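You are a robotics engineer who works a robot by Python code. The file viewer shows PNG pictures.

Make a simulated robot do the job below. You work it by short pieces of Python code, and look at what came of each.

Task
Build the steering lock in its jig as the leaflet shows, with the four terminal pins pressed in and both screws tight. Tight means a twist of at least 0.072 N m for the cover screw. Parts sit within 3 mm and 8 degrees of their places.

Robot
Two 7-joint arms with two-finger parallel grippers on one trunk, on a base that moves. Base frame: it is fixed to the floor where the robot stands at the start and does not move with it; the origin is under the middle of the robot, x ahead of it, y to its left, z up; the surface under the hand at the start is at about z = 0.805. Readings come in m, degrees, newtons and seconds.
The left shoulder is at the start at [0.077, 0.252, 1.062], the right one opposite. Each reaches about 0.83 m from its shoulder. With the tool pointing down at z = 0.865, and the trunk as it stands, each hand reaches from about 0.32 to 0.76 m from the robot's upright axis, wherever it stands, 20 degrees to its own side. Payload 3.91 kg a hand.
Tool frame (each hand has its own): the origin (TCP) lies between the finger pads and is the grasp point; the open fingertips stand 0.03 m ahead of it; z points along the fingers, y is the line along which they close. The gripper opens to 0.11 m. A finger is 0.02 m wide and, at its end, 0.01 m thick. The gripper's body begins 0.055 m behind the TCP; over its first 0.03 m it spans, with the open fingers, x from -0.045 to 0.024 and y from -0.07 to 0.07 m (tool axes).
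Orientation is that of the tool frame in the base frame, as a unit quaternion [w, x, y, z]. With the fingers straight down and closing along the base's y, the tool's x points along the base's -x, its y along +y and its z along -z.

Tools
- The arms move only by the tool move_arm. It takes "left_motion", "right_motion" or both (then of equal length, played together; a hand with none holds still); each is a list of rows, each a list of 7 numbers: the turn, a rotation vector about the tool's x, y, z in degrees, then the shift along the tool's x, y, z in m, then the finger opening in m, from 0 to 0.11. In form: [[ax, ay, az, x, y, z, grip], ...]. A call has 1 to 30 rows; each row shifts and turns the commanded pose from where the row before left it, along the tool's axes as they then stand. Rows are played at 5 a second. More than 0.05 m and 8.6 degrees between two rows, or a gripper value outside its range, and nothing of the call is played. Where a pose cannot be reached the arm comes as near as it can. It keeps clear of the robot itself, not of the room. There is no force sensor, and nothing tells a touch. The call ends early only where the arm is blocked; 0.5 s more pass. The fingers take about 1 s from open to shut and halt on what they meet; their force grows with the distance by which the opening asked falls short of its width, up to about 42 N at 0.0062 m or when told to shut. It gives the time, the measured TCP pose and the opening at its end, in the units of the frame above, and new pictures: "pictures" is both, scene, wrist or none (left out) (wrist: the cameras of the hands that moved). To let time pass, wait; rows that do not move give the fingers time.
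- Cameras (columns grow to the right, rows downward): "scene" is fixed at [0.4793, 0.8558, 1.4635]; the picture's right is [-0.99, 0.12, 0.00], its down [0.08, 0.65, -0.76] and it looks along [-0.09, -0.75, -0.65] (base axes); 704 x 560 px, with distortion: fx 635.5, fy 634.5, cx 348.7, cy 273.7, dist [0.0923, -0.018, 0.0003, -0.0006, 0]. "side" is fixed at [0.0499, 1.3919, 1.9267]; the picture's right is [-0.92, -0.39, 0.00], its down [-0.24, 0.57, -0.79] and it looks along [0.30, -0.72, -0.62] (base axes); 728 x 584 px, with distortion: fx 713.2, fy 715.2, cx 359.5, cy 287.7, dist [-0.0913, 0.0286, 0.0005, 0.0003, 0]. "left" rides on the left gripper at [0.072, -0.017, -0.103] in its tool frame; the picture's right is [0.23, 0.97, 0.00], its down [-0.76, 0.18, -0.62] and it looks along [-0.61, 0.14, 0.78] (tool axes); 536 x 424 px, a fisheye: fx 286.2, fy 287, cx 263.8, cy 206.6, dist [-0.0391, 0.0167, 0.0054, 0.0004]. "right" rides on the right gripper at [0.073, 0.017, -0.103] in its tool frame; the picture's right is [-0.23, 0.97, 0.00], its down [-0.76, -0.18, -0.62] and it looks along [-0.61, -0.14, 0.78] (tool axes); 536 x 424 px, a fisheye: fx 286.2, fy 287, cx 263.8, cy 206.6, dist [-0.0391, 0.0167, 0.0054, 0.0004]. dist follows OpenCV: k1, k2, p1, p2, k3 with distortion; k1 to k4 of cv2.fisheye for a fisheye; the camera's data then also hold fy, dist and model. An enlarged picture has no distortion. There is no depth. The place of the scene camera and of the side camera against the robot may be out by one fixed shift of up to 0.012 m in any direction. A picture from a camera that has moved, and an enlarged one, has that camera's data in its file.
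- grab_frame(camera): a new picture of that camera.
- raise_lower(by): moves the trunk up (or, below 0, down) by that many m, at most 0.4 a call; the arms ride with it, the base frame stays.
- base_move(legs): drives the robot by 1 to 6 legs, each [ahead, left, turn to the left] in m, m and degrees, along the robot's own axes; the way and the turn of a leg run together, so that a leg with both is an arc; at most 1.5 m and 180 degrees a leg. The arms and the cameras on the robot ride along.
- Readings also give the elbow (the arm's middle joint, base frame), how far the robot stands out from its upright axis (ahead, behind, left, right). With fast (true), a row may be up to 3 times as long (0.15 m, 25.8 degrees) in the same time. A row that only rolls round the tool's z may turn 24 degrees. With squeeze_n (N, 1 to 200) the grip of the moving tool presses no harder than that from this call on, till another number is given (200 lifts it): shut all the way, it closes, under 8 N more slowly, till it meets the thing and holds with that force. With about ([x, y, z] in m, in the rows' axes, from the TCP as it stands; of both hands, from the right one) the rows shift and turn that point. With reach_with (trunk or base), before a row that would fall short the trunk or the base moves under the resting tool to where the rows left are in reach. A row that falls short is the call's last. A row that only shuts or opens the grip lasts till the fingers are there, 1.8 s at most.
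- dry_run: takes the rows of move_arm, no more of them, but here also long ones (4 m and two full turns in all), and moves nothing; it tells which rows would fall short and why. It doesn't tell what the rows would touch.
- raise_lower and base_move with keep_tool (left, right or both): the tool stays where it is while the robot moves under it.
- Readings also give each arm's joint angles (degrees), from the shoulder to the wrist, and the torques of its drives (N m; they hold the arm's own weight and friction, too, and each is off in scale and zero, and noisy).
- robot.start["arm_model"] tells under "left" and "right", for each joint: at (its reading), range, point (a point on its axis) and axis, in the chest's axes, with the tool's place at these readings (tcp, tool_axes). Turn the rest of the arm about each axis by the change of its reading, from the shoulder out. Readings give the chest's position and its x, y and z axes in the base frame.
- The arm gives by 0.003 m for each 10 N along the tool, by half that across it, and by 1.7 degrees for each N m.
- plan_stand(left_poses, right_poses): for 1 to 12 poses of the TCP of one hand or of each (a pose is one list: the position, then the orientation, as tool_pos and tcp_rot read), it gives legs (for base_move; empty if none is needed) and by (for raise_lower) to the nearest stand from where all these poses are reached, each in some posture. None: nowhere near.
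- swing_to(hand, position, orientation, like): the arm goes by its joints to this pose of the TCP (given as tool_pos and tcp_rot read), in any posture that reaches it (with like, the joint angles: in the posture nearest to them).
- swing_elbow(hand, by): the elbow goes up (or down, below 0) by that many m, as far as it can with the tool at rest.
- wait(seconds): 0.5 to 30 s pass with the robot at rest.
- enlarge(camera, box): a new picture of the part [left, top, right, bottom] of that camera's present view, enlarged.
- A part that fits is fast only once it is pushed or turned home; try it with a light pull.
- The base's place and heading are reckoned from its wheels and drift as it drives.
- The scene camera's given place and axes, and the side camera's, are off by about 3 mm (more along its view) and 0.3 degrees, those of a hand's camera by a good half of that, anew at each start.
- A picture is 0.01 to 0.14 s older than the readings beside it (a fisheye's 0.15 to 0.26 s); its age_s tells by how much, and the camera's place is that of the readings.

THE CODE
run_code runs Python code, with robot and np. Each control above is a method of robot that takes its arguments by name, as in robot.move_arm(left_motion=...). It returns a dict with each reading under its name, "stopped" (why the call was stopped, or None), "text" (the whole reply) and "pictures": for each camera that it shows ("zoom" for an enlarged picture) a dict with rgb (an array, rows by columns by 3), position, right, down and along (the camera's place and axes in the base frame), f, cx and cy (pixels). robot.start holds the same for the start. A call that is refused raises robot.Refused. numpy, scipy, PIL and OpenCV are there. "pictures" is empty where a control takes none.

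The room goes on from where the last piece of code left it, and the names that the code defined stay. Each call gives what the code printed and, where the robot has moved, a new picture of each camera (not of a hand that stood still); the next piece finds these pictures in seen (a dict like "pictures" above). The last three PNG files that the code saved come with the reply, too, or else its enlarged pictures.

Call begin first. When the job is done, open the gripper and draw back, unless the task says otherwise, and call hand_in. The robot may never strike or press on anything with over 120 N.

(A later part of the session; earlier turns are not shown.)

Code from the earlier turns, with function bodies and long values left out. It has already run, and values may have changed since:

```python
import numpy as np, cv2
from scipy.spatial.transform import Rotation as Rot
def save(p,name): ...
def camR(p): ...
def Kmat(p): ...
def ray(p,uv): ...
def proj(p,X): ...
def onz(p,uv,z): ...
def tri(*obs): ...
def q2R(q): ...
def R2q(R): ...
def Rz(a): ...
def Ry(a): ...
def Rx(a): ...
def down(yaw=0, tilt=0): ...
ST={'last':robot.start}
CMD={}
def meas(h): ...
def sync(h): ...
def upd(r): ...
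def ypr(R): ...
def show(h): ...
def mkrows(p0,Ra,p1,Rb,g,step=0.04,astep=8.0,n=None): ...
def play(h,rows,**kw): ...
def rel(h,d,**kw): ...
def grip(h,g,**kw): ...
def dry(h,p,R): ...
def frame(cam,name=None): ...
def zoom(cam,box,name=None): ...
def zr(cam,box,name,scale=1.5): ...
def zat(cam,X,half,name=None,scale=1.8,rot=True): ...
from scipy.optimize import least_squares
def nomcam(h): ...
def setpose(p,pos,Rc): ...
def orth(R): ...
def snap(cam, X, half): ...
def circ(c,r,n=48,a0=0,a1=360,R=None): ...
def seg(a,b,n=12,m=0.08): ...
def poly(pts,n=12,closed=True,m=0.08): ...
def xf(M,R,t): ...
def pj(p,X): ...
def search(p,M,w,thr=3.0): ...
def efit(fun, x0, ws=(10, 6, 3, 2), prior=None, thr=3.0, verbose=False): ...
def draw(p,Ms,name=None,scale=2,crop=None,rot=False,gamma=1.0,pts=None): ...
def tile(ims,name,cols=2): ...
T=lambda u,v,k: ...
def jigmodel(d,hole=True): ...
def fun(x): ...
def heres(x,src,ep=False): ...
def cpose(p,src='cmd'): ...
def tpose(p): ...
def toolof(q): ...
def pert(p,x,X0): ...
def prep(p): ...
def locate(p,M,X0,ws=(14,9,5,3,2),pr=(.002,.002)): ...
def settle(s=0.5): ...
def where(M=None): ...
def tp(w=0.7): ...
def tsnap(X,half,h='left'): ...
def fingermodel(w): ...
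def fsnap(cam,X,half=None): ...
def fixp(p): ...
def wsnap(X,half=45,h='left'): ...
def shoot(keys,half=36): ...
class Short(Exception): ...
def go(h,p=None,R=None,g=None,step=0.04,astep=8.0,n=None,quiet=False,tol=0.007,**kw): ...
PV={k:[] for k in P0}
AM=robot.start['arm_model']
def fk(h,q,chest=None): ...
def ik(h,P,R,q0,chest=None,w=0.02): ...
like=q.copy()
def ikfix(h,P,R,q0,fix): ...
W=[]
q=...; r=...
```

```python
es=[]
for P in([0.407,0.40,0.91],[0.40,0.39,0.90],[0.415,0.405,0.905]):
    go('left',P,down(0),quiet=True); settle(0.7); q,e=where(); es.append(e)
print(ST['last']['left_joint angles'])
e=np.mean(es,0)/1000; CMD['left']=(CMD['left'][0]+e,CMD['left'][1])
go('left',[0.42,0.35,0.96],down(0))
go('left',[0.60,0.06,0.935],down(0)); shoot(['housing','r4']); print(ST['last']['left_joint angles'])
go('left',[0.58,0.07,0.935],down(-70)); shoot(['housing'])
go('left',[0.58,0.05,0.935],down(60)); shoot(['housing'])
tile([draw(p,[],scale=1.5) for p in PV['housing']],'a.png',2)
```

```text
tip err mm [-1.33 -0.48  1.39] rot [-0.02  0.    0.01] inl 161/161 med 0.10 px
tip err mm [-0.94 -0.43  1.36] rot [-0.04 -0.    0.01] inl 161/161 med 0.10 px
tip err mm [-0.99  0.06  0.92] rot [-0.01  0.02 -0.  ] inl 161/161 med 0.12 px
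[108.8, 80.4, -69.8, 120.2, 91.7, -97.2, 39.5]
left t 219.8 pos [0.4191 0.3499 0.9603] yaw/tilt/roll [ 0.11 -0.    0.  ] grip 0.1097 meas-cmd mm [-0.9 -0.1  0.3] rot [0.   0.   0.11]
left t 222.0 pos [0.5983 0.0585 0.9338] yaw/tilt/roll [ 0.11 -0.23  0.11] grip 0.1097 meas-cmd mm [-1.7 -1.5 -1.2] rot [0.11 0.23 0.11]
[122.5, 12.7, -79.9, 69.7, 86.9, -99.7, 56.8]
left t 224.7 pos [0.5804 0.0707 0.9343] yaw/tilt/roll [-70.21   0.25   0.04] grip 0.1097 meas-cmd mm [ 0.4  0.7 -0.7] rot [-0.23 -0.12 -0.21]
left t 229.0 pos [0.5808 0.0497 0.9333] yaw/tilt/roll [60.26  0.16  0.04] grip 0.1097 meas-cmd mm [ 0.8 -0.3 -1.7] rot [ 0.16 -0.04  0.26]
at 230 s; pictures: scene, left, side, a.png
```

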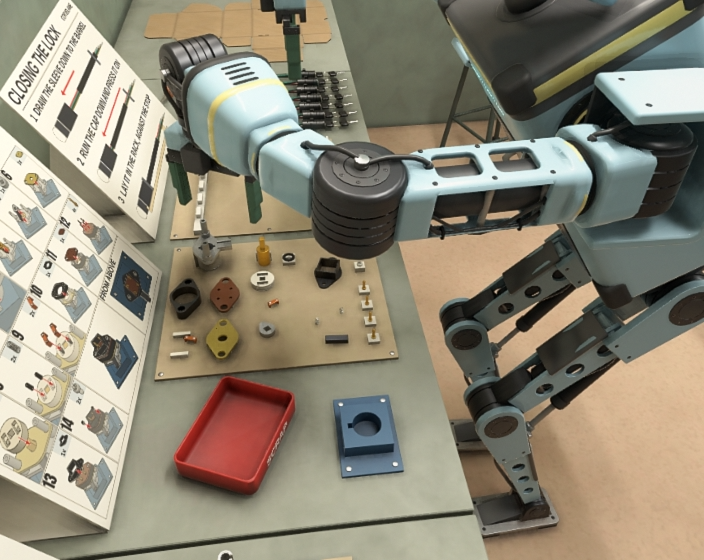

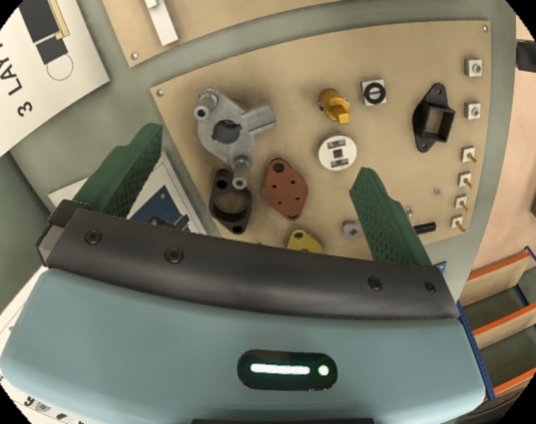

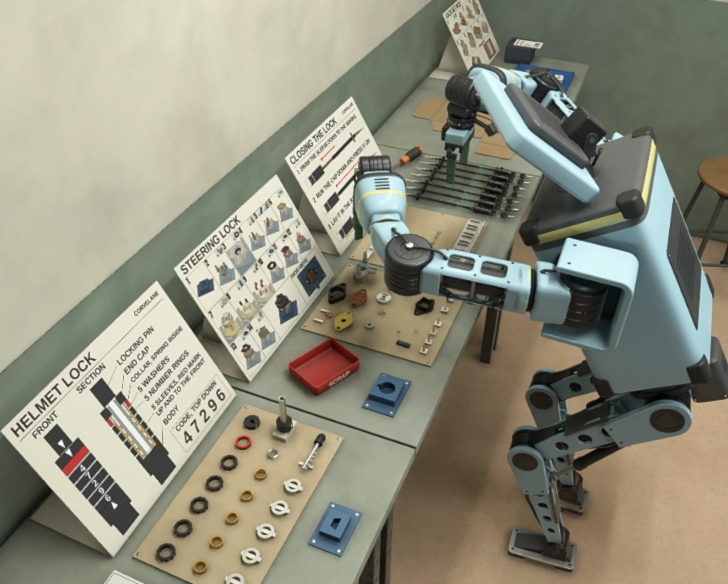

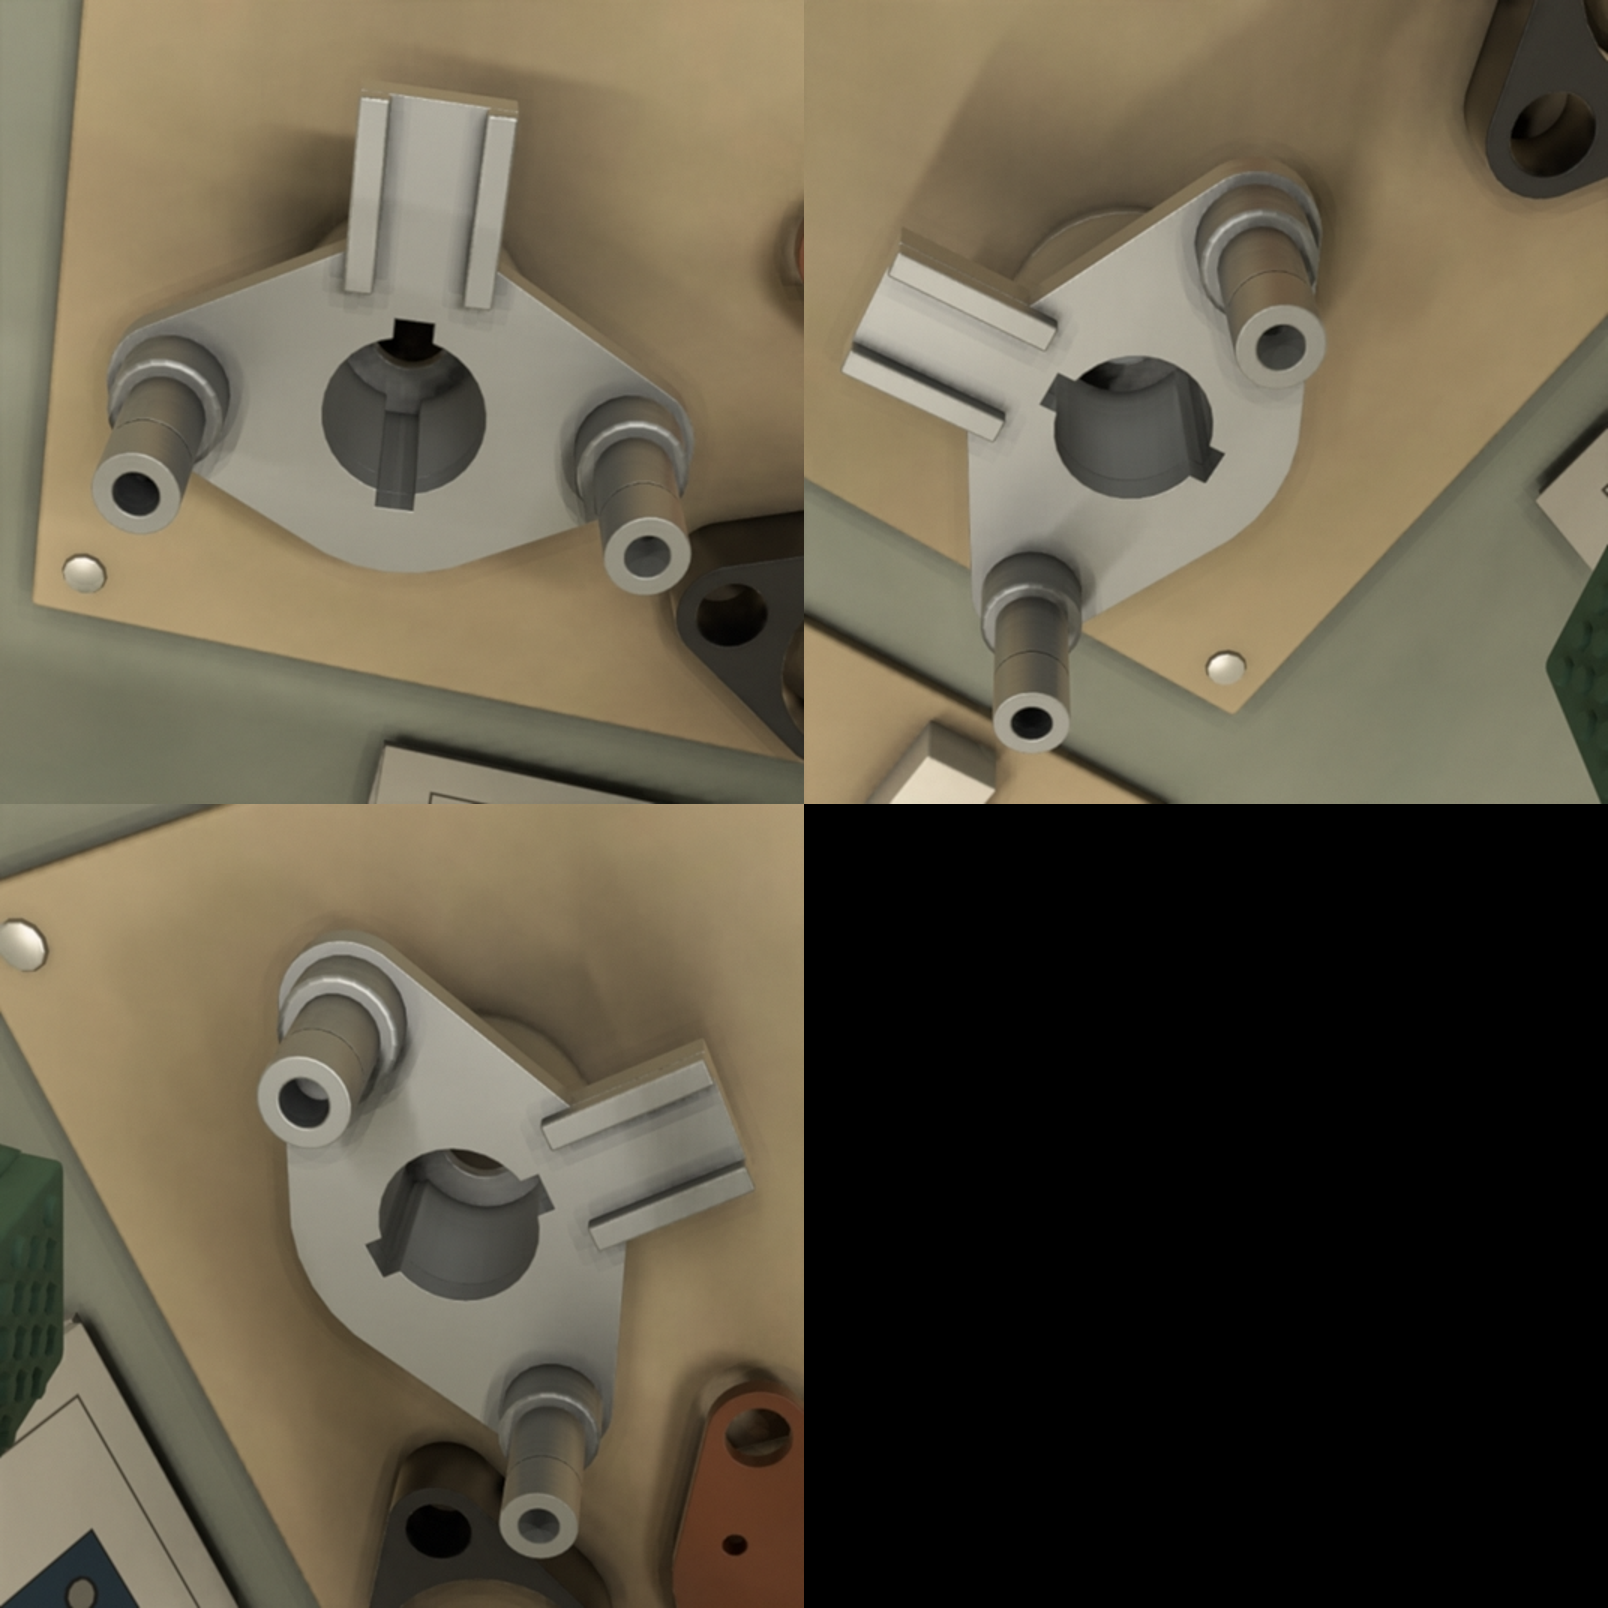

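```python
go('left',[0.50,0.07,0.92],down(60)); shoot(['barrel','ring','rotor'])
go('left',[0.50,0.07,0.92],down(0)); shoot(['barrel','ring','rotor'])
go('left',[0.50,0.07,0.92],down(-80)); shoot(['barrel','ring','rotor'])
go('left',[0.60,0.14,0.925],down(-80)); shoot(['spacer','board'])
go('left',[0.60,0.14,0.925],down(0)); shoot(['spacer','board'])
go('left',[0.60,0.22,0.90],down(0)); shoot(['plate','bridge2','r1'])
go('left',[0.59,0.22,0.90],down(-80)); shoot(['plate','bridge2','r1'])
go('left',[0.50,0.19,0.89],down(-80)); shoot(['cam','bridge1'])
go('left',[0.50,0.19,0.89],down(0)); shoot(['cam','bridge1'])
tile([draw(p,[],scale=1) for k in('barrel','ring','rotor') for p in PV[k]],'a.png',3)
tile([draw(p,[],scale=0.85) for k in('spacer','board','plate','bridge2','cam','bridge1') for p in PV[k]],'b.png',4)
```

```text
left t 230.6 pos [0.5014 0.0694 0.9188] yaw/tilt/roll [60.16  0.1  -0.06] grip 0.1097 meas-cmd mm [ 1.4 -0.6 -1.2] rot [ 0.06 -0.1   0.16]
left t 233.1 pos [0.5005 0.0694 0.9196] yaw/tilt/roll [-0.34  0.11  0.  ] grip 0.1097 meas-cmd mm [ 0.5 -0.6 -0.4] rot [ 0.   -0.11 -0.34]
left t 236.2 pos [0.5004 0.0706 0.9185] yaw/tilt/roll [-80.02  -0.15   0.18] grip 0.1097 meas-cmd mm [ 0.4  0.6 -1.5] rot [ 0.18 -0.15 -0.02]
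left t 238.0 pos [0.6024 0.1412 0.9229] yaw/tilt/roll [-80.02   0.06  -0.25] grip 0.1097 meas-cmd mm [ 2.4  1.2 -2.1] rot [-0.1   0.24 -0.02]
left t 240.9 pos [0.6024 0.1407 0.9234] yaw/tilt/roll [ 0.11 -0.    0.  ] grip 0.1097 meas-cmd mm [ 2.4  0.7 -1.6] rot [0.   0.   0.11]
left t 242.6 pos [0.6026 0.22   0.8981] yaw/tilt/roll [ 0. -0.  0.] grip 0.1097 meas-cmd mm [ 2.6  0.  -1.9] rot [0. 0. 0.]
left t 245.5 pos [0.5915 0.2219 0.899 ] yaw/tilt/roll [-80.18   0.09   0.07] grip 0.1097 meas-cmd mm [ 1.5  1.9 -1. ] rot [-0.07 -0.09 -0.18]
left t 247.2 pos [0.5003 0.1901 0.8885] yaw/tilt/roll [-79.86   0.1    0.23] grip 0.1097 meas-cmd mm [ 0.3  0.1 -1.5] rot [-0.06 -0.25  0.14]
left t 250.1 pos [0.5009 0.1897 0.8895] yaw/tilt/roll [0.23 0.   0.11] grip 0.1097 meas-cmd mm [ 0.9 -0.3 -0.5] rot [0.11 0.   0.23]
at 251 s; pictures: scene, left, side, a.png, b.png
```

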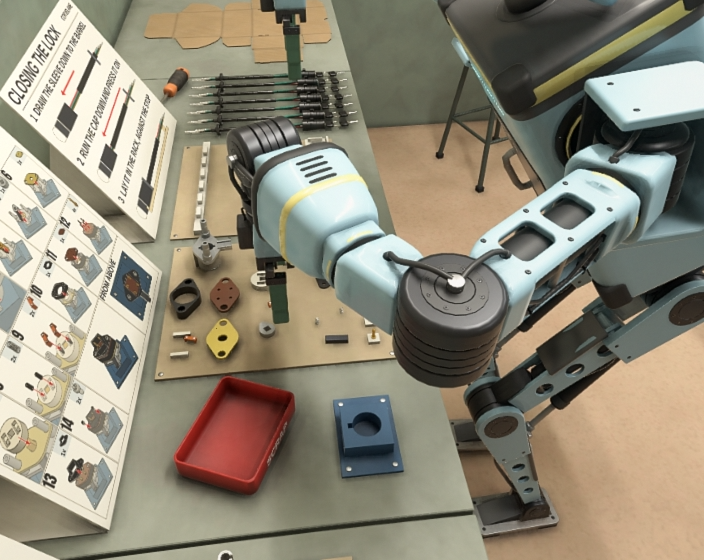

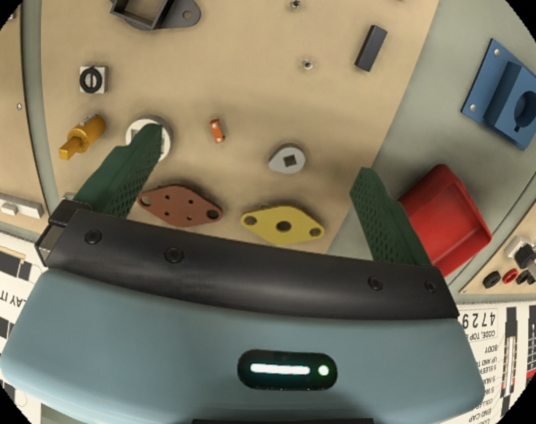

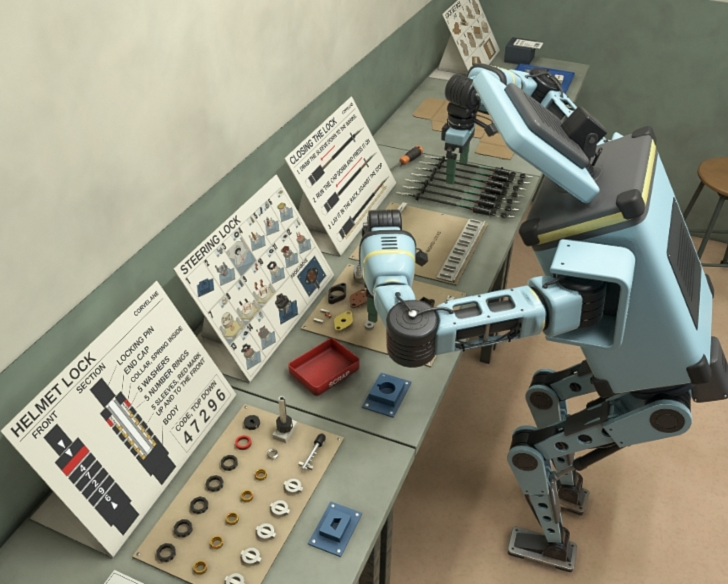

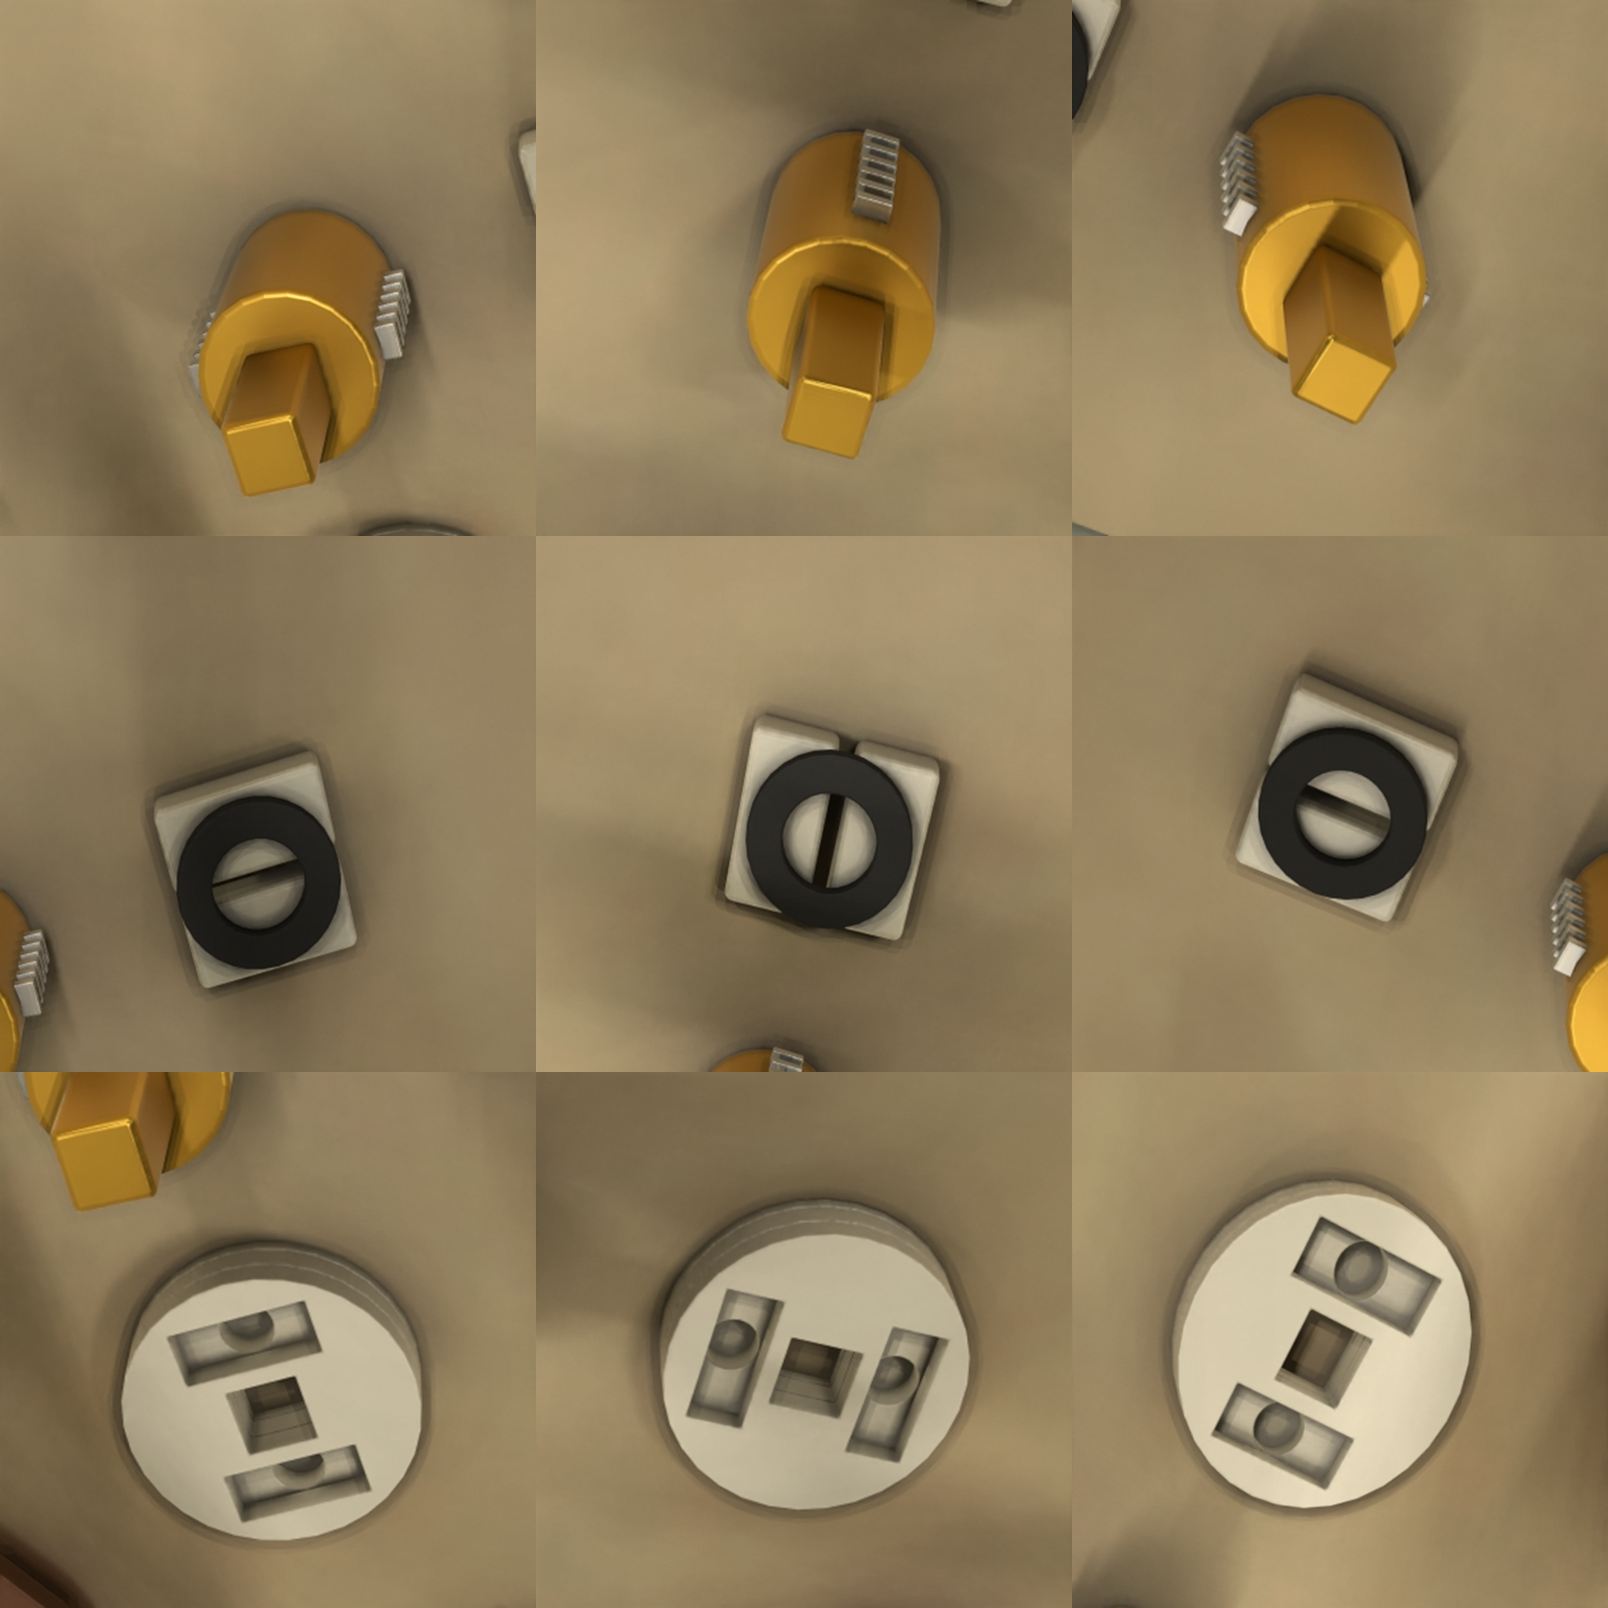

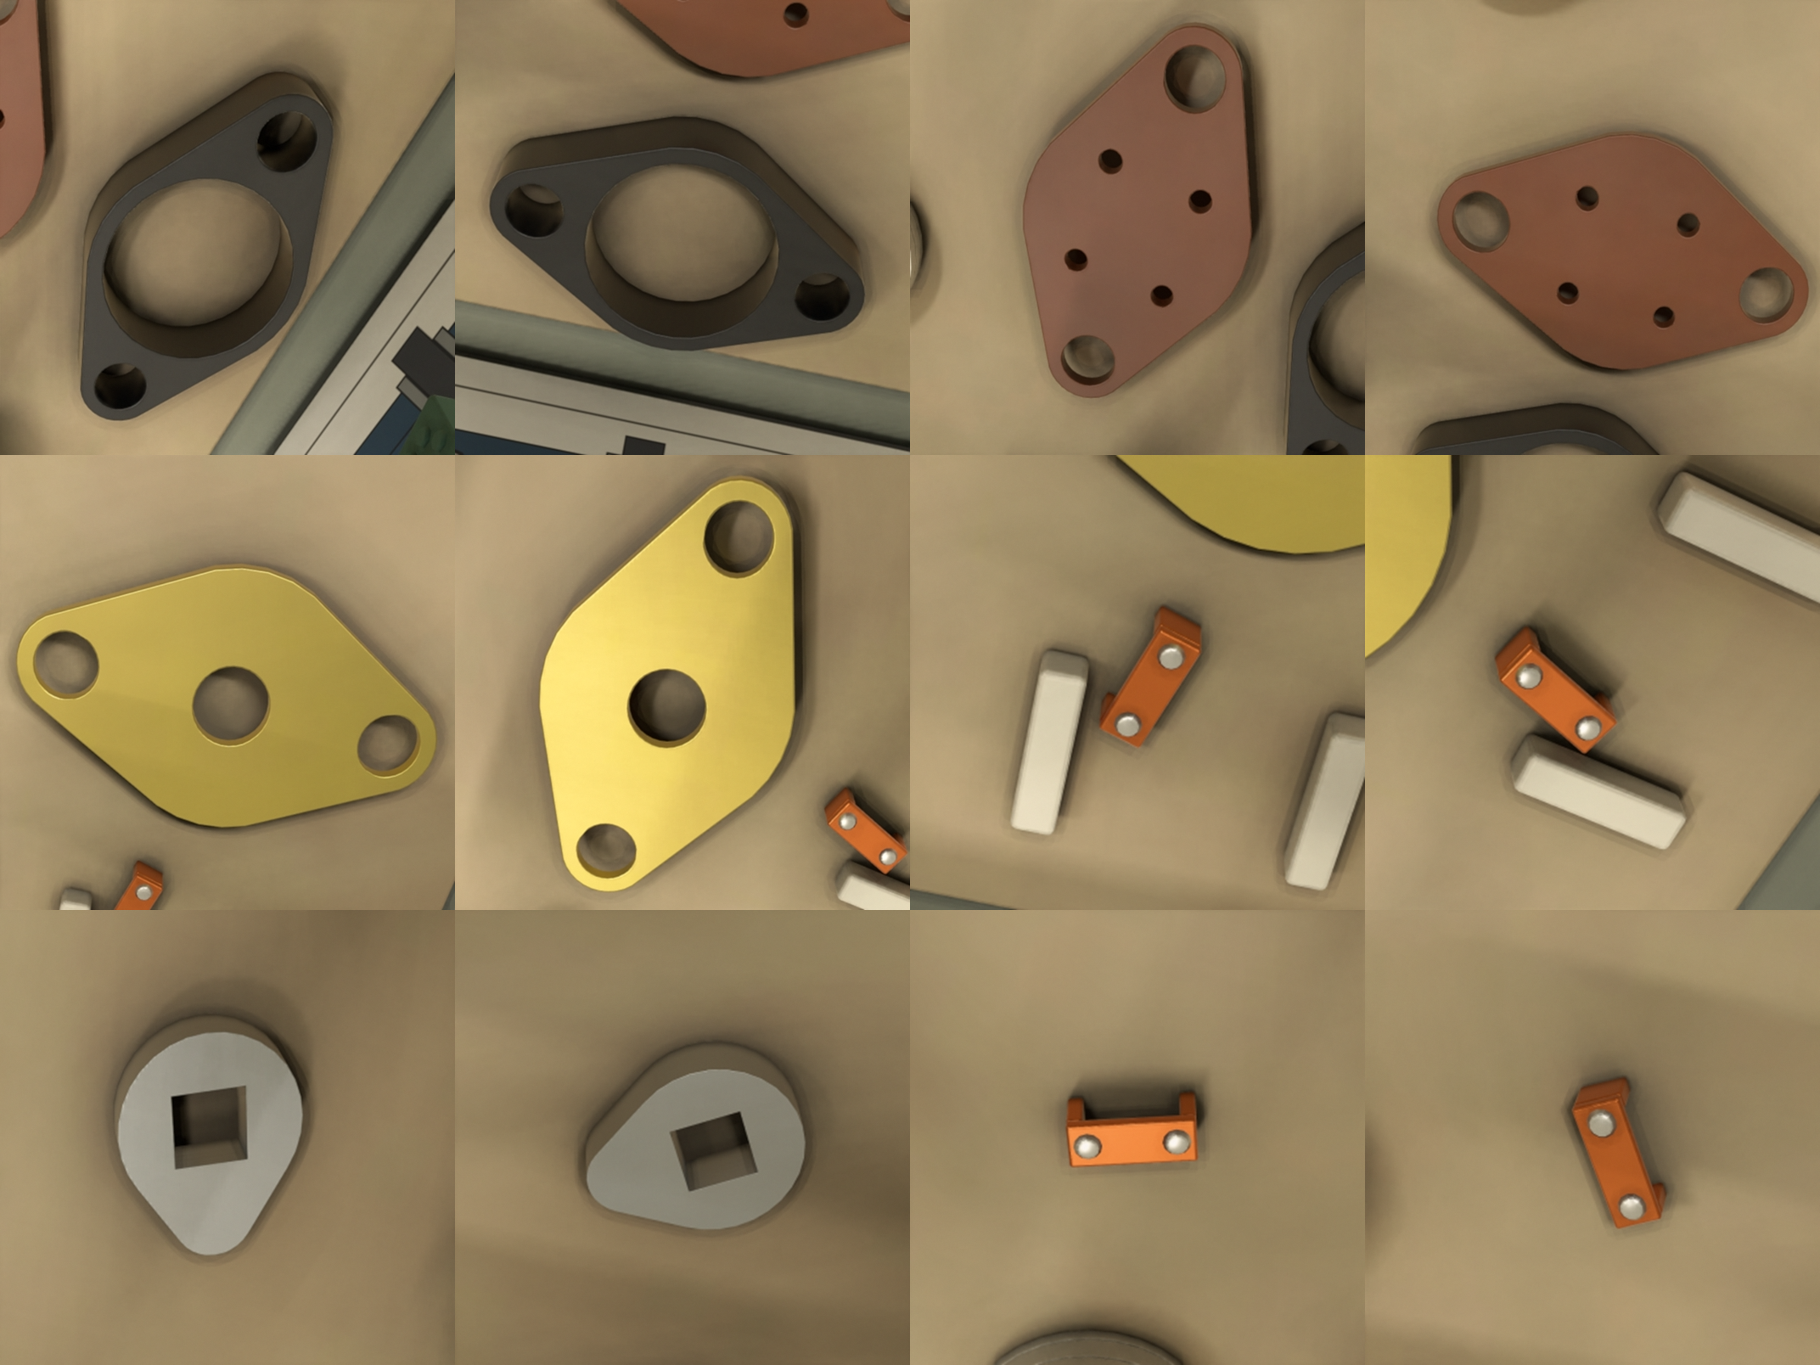

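```python
go('left',[0.42,0.22,0.885],down(0)); shoot(['spr1','spr2','bolt'])
go('left',[0.42,0.22,0.885],down(-80)); shoot(['spr1','spr2','bolt'])
go('left',[0.38,0.20,0.885],down(-80)); shoot(['pin1','pin2','pin3','pin4','r2'])
go('left',[0.38,0.20,0.885],down(0)); shoot(['pin1','pin2','pin3','pin4','r2'])
go('left',[0.40,0.08,0.895],down(0)); shoot(['cover','screw1','screw2','r3'])
go('left',[0.40,0.08,0.895],down(-80)); shoot(['cover','screw1','screw2','r3'])
tile([draw(p,[],scale=1.7,crop=(134,134,402,402)) for k in('spr1','spr2','pin1','pin2','pin3','pin4','screw1','screw2') for p in PV[k]],'a.png',4)
tile([draw(p,[],scale=1.2,gamma=0.7) for k in('bolt','cover') for p in PV[k]],'b.png',2)
```

```text
left t 251.8 pos [0.4218 0.2222 0.8846] yaw/tilt/roll [-0.    0.11  0.11] grip 0.1097 meas-cmd mm [ 1.8  2.2 -0.4] rot [ 0.11 -0.11  0.  ]
left t 254.7 pos [0.4205 0.2213 0.8844] yaw/tilt/roll [-80.18  -0.07   0.09] grip 0.1097 meas-cmd mm [ 0.5  1.3 -0.6] rot [ 0.09 -0.07 -0.18]
left t 256.1 pos [0.3818 0.2002 0.8848] yaw/tilt/roll [-80.02   0.1    0.24] grip 0.1097 meas-cmd mm [ 1.8  0.2 -0.2] rot [-0.06 -0.25 -0.02]
left t 259.2 pos [0.3819 0.2    0.884 ] yaw/tilt/roll [0.11 0.11 0.11] grip 0.1097 meas-cmd mm [ 1.9  0.  -1. ] rot [ 0.11 -0.11  0.11]
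left t 261.1 pos [0.4002 0.0805 0.894 ] yaw/tilt/roll [0.11 0.11 0.11] grip 0.1097 meas-cmd mm [ 0.2  0.5 -1. ] rot [ 0.11 -0.11  0.11]
left t 264.0 pos [0.4002 0.0807 0.8932] yaw/tilt/roll [-80.02   0.07  -0.09] grip 0.1097 meas-cmd mm [ 0.2  0.7 -1.8] rot [-0.09  0.07 -0.02]
at 265 s; pictures: scene, left, side, a.png, b.png
```

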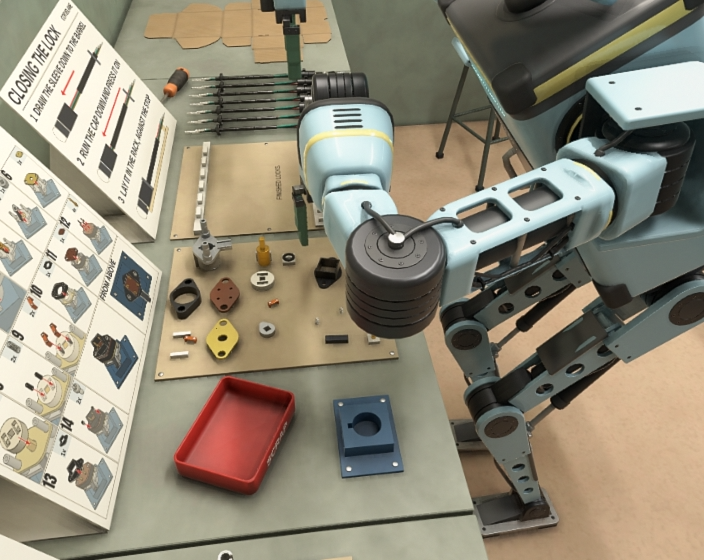

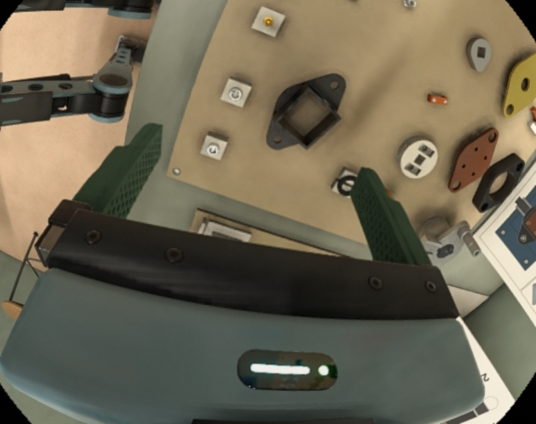

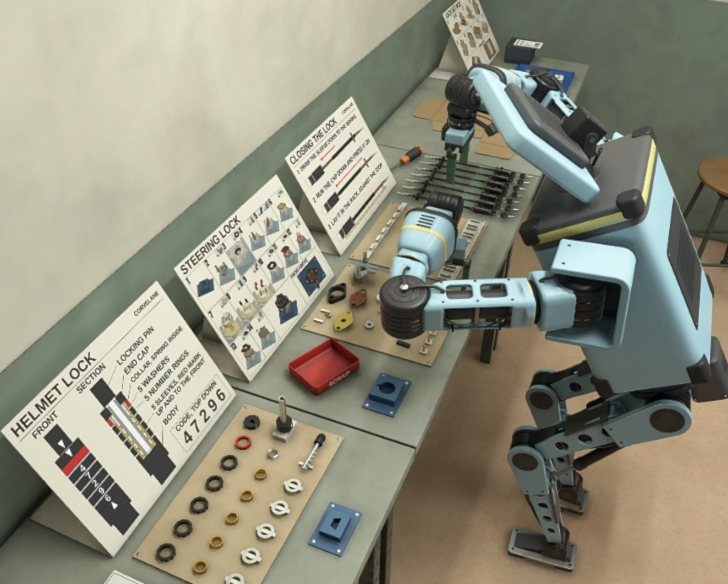

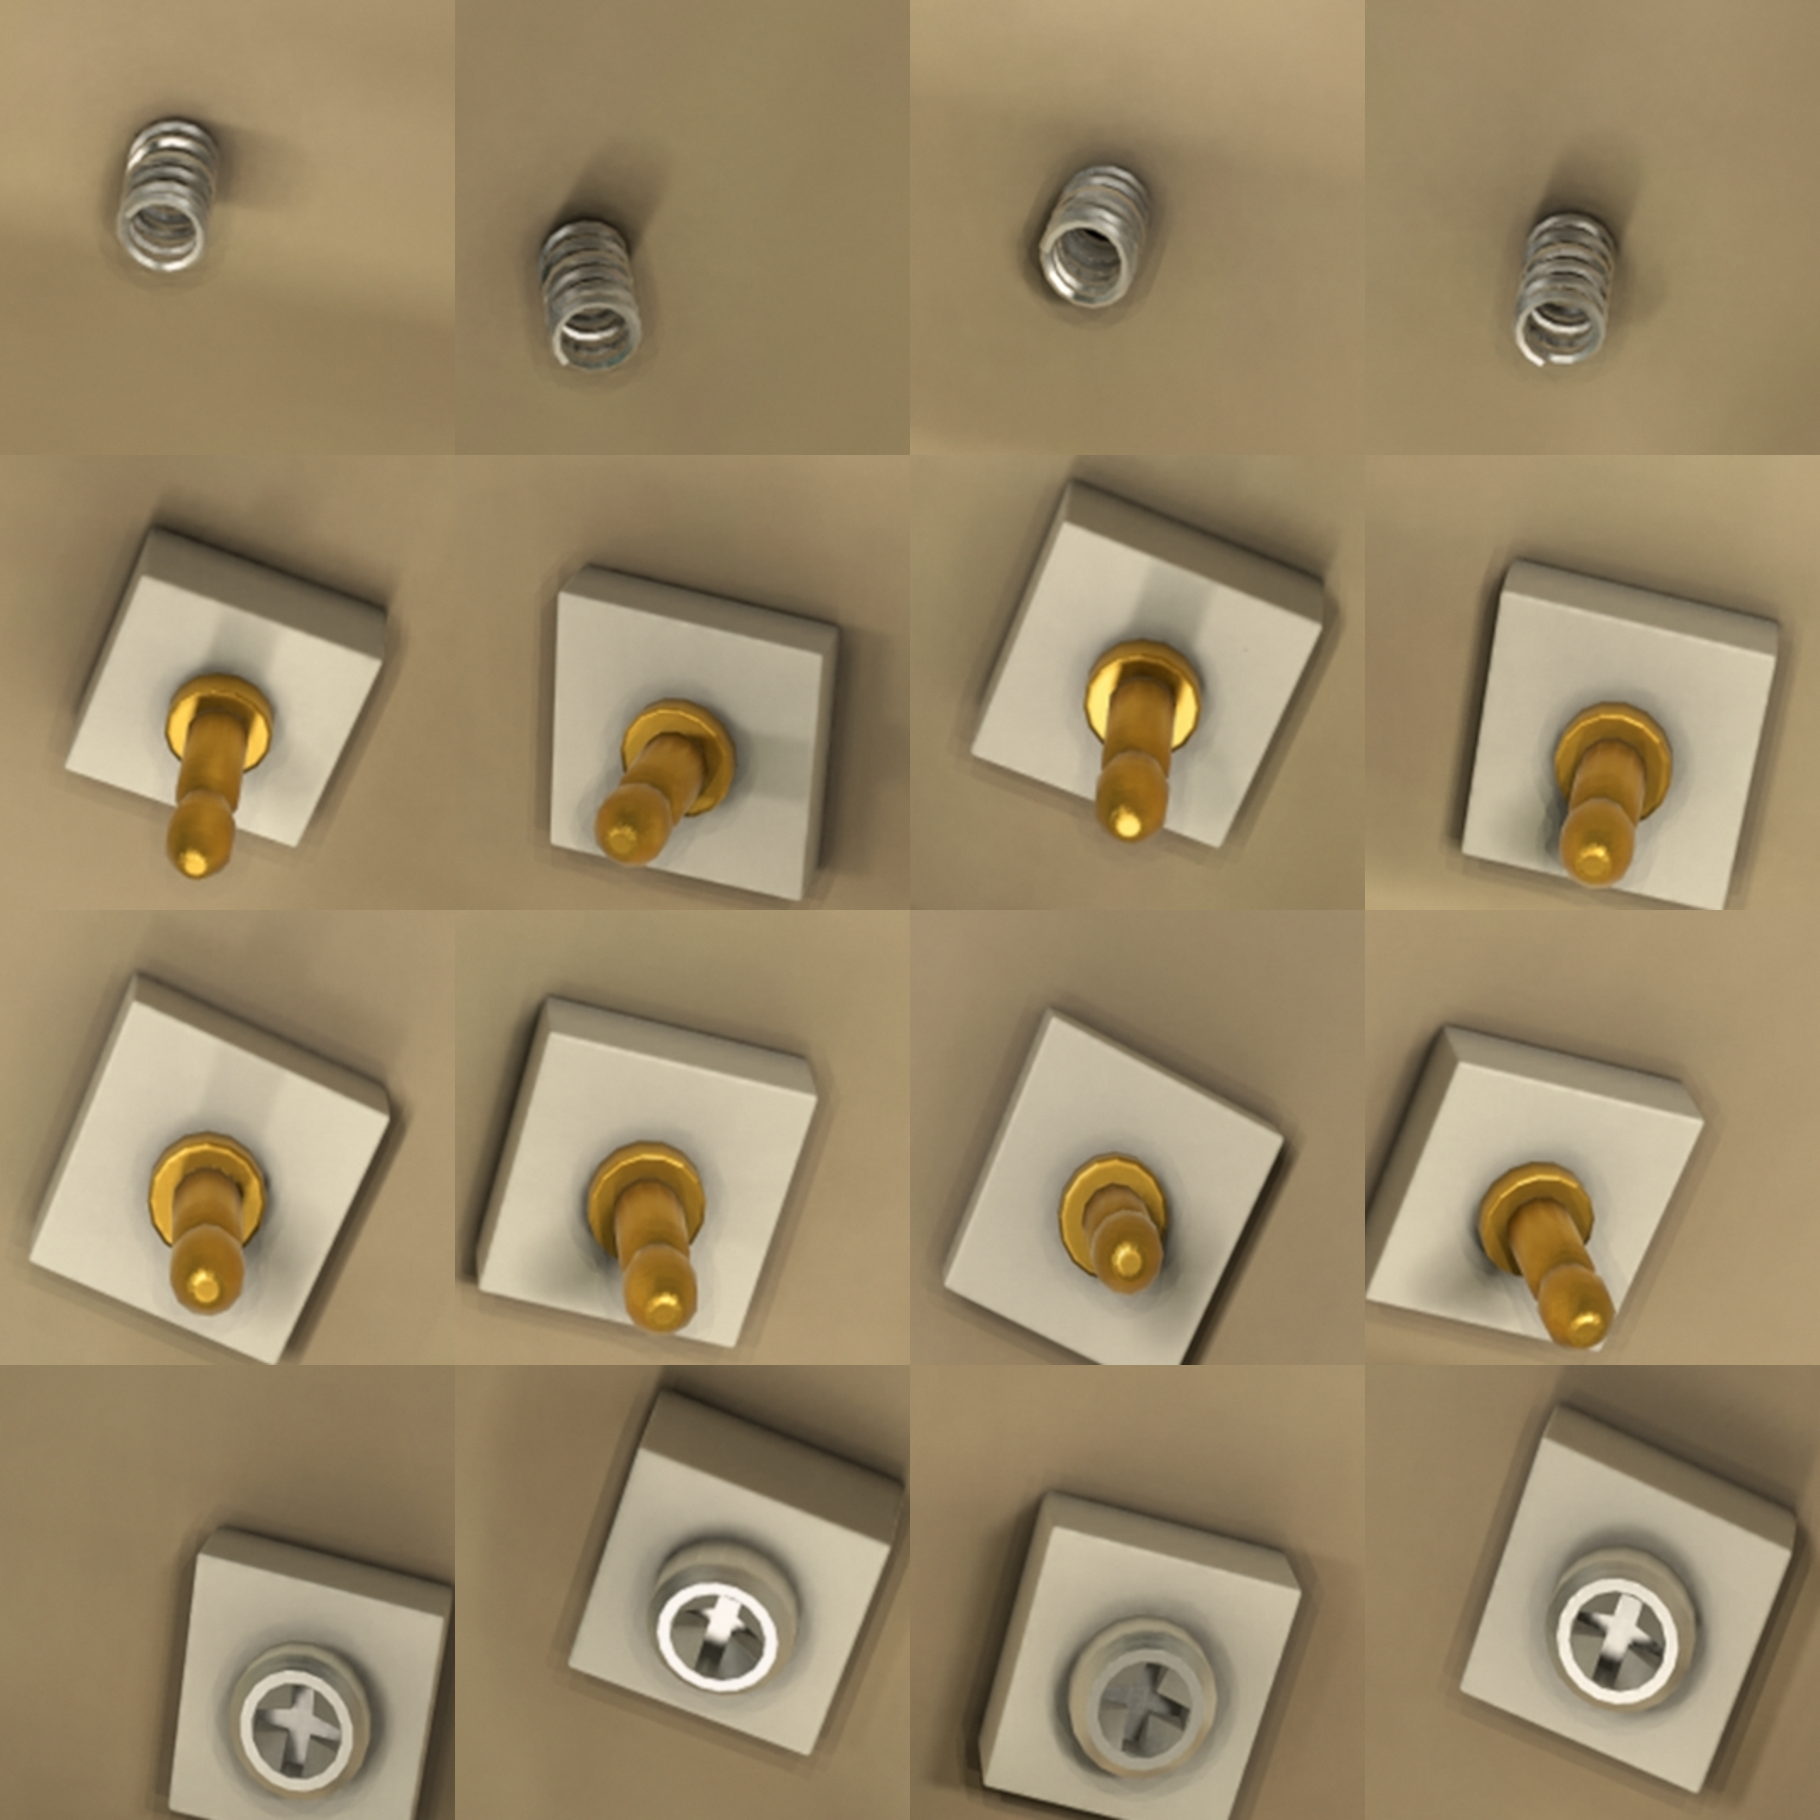

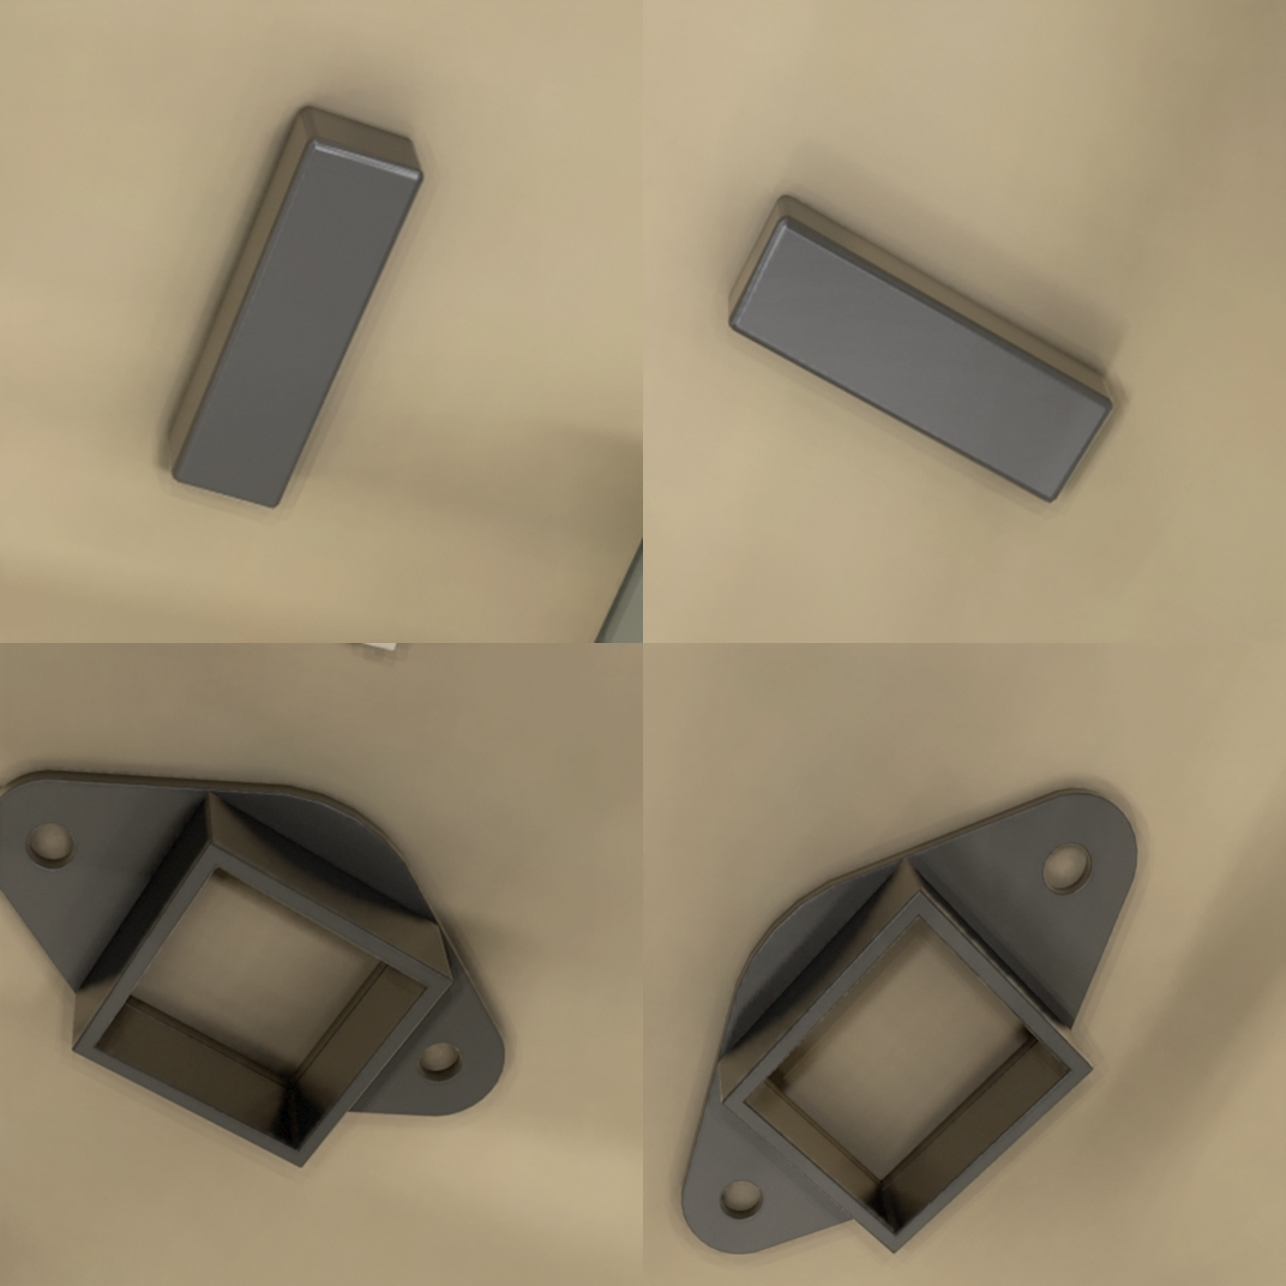

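```python
def T(k,i,u,v,s=1,ox=0,oy=0,c0=0): return (PV[k][i],((u-ox+.5)/s-.5+c0,(v-oy+.5)/s-.5+c0))
def pt(name,*o):
    X,r=tri(*o); print(name,(X*1000).round(1),r.round(1)); return X
h=lambda i,u,v:T('housing',i,u,v,1.5,804*(i==1),804*(i==2))
pt('postA',h(0,136,493),h(1,1032,723),h(2,304,1102)); pt('postB',h(0,647,556),h(1,1281,346),h(2,539,1525)); pt('bore',h(0,404,415),h(1,1133,427),h(2,459,1224))
pt('railA out',h(0,362,97),h(1,843,371),h(2,704,1059)); pt('railB out',h(0,517,118),h(1,903,251),h(2,754,1190))
pt('railA in',h(0,345,291),h(1,994,442),h(2,541,1124)); pt('railB in',h(0,491,309),h(1,1058,327),h(2,599,1249))
pt('notch',h(0,375,507),h(1,1206,484),h(2,365,1244));pt('notch',h(0,414,511),h(1,1225,453),h(2,384,1277))
pt('rivet',h(0,84,574),h(1,1226,668),h(2,23,944))
g=lambda k,row:(lambda i,u,v:T(k,i,u,v,1,536*i,536*row))
b=g('barrel',0); pt('shaft top',b(0,270,455),b(1,827,417),b(2,1343,379)); pt('shoulder',b(0,290,378),b(1,841,320),b(2,1332,286))
pt('shaft c',b(0,291,416),b(1,870,393),b(2,1333,335)); pt('shaft c',b(0,226,430),b(1,857,459),b(2,1396,368)); pt('shaft c',b(0,315,481),b(1,802,377),b(2,1292,391))
b=g('ring',1); pt('ring',b(0,258,884),b(1,829,840),b(2,1343,814))
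b=g('rotor',2); pt('rotor',b(0,272,1413),b(1,816,1376),b(2,1323,1358)); pt('pocket',b(0,166,1336),b(1,686,1416),b(2,1328,1488));pt('pocket',b(0,371,1489),b(1,948,1339),b(2,1321,1217))
g=lambda k,row,col:(lambda i,u,v:T(k,i,u,v,0.85,455*(col+i),455*row))
b=g('spacer',0,0); pt('sp hole',b(0,120,385),b(1,534,209)); pt('sp hole',b(0,287,141),b(1,822,297))
b=g('board',0,2); pt('bd hole',b(0,1087,359),b(1,1481,221)); pt('bd hole',b(0,1195,78),b(1,1766,295)); pt('bd pin',b(0,1076,259),b(1,1587,198));pt('bd pin',b(0,1200,201),b(1,1663,317))
b=g('plate',1,0); pt('pl hole',b(0,66,664),b(1,606,851)); pt('pl hole',b(0,388,746),b(1,739,538))
b=g('bridge2',1,2); pt('br2',b(0,1171,657),b(1,1529,677)); pt('br2',b(0,1128,724),b(1,1588,728)); pt('bar',b(0,1012,829),b(1,1668,850));pt('bar',b(0,1086,680),b(1,1534,749))
b=g('cam',2,0); pt('cam',b(0,171,1097),b(1,740,1112)); pt('cam',b(0,247,1159),b(1,689,1191)); pt('cam nose',b(0,210,1255),b(1,588,1185))
b=g('bridge1',2,2); pt('br1',b(0,1087,1146),b(1,1602,1123)); pt('br1',b(0,1177,1141),b(1,1632,1207))
g=lambda k,row,col:(lambda i,u,v:T(k,i,u,v,1.7,455*(col+i),455*row,134))
b=g('spr1',0,0); pt('spr1',b(0,161,232),b(1,597,336)); b=g('spr2',0,2); pt('spr2',b(0,1086,263),b(1,1561,332))
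b=g('pin1',1,0); pt('pin1 top',b(0,194,863),b(1,623,839)); pt('blk',b(0,66,767),b(1,558,592)); pt('blk',b(0,382,660),b(1,801,900))
b=g('pin2',1,2); pt('pin2 top',b(0,1128,824),b(1,1593,859))
b=g('pin3',2,0); pt('pin3 top',b(0,204,1288),b(1,663,1309))
b=g('pin4',2,2); pt('pin4 top',b(0,1128,1260),b(1,1586,1327))
b=g('screw1',3,0); pt('screw1',b(0,297,1731),b(1,717,1637)); b=g('screw2',3,2); pt('screw2',b(0,1143,1709),b(1,1617,1641))
g=lambda k,row:(lambda i,u,v:T(k,i,u,v,1.2,643*i,643*row))
b=g('bolt',0); pt('bolt',b(0,314,143),b(1,732,326)); pt('bolt',b(0,277,507),b(1,1111,404))
b=g('cover',1); pt('cv hole',b(0,50,845),b(1,741,1199)); pt('cv hole',b(0,439,1061),b(1,1066,868)); pt('cv top',b(0,72,1049),b(1,894,1253)); pt('cv top',b(0,453,979),b(1,918,890));pt('cv top',b(0,301,1167),b(1,1094,1069))
```

```text
postA [612.7  24.7 870.6] [1.4 0.7 0.8]
postB [606.9  82.4 870.9] [1.3 0.8 0.7]
bore [609.8  53.5 840.2] [1.4 0.8 0.7]
railA out [573.2  41.2 843.7] [1.5 0.6 1. ]
railB out [571.5  58.7 843.5] [1.2 0.5 0.8]
railA in [594.7  43.2 843.5] [1.6 0.7 1. ]
railB in [592.9  60.8 843.3] [1.5 0.8 0.8]
notch [622.6  52.3 841.1] [1.5 0.7 0.8]
notch [622.   57.3 841. ] [1.5 0.8 0.8]
rivet [661.7  11.1 805.9] [1.6 0.7 0.9]
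shaft top [522.9  60.2 856.3] [0.8 0.7 0.3]
shoulder [523.   60.2 835.8] [0.8 0.8 0.1]
shaft c [522.1  61.6 849.2] [1.5 2.  0.7]
shaft c [529.2  61.3 850. ] [1.9 2.5 0.7]
shaft c [516.9  59.4 862.9] [2.8 3.4 1. ]
ring [484.2  60.9 815.4] [0.9 0.8 0.1]
rotor [526.3 109.9 816.8] [0.8 0.6 0.2]
pocket [534.8  96.6 816.9] [0.7 0.5 0.2]
pocket [518.1 123.1 817.4] [0.8 0.6 0.2]
sp hole [636.  108.1 820.6] [0.4 0.4]
sp hole [641.8 165.9 820.4] [0.3 0.3]
bd hole [581.2 108.6 817.6] [0.1 0.1]
bd hole [582.  166.4 816.6] [0.1 0.1]
bd pin [572.6 127.6 817.5] [0.1 0.1]
bd pin [590.8 147.3 817.3] [0.1 0.1]
pl hole [581.7 199.2 817.2] [0.5 0.5]
pl hole [582.3 256.7 817.1] [0.5 0.5]
br2 [620.6 221.2 815.4] [0.5 0.5]
br2 [630.8 217.9 815.3] [0.5 0.5]
bar [649.9 206.2 814.7] [0.4 0.4]
bar [626.7 211.8 813.5] [0.2 0.2]
cam [515.9 217.1 813.1] [0.2 0.2]
cam [527.9 214.2 812.9] [0.2 0.2]
cam nose [529.6 201.8 813.3] [0.2 0.2]
br1 [506.6 157.6 813.1] [0.1 0.1]
br1 [516.6 162.5 812.9] [0.1 0.1]
spr1 [451.5 205.7 812.6] [0.5 0.5]
spr2 [413.9 187.8 813. ] [0.5 0.5]
pin1 top [374.5 147.2 826.8] [0.4 0.4]
blk [366.8 139.1 810.6] [0.4 0.4]
blk [382.5 155.  810.9] [0.4 0.4]
pin2 top [374.7 181.2 826.8] [0.3 0.3]
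pin3 top [374.8 215.3 827.3] [0.4 0.4]
pin4 top [374.9 249.3 827.5] [0.3 0.3]
screw1 [374.2  49.6 818.5] [0. 0.]
screw2 [374.6  94.3 817.7] [0.1 0.1]
bolt [410.4 240.5 811. ] [0.5 0.5]
bolt [442.4 247.3 810.9] [0.4 0.4]
cv hole [416.1  70.8 807.6] [0. 0.]
cv hole [434.4 126.  807.1] [0.1 0.1]
cv top [434.7  77.8 821.9] [0.2 0.2]
cv top [415.2 119.2 821.9] [0.1 0.1]
cv top [445.5 109.5 821.4] [0.2 0.2]
at 265 s; pictures: none, as the robot has not moved
```

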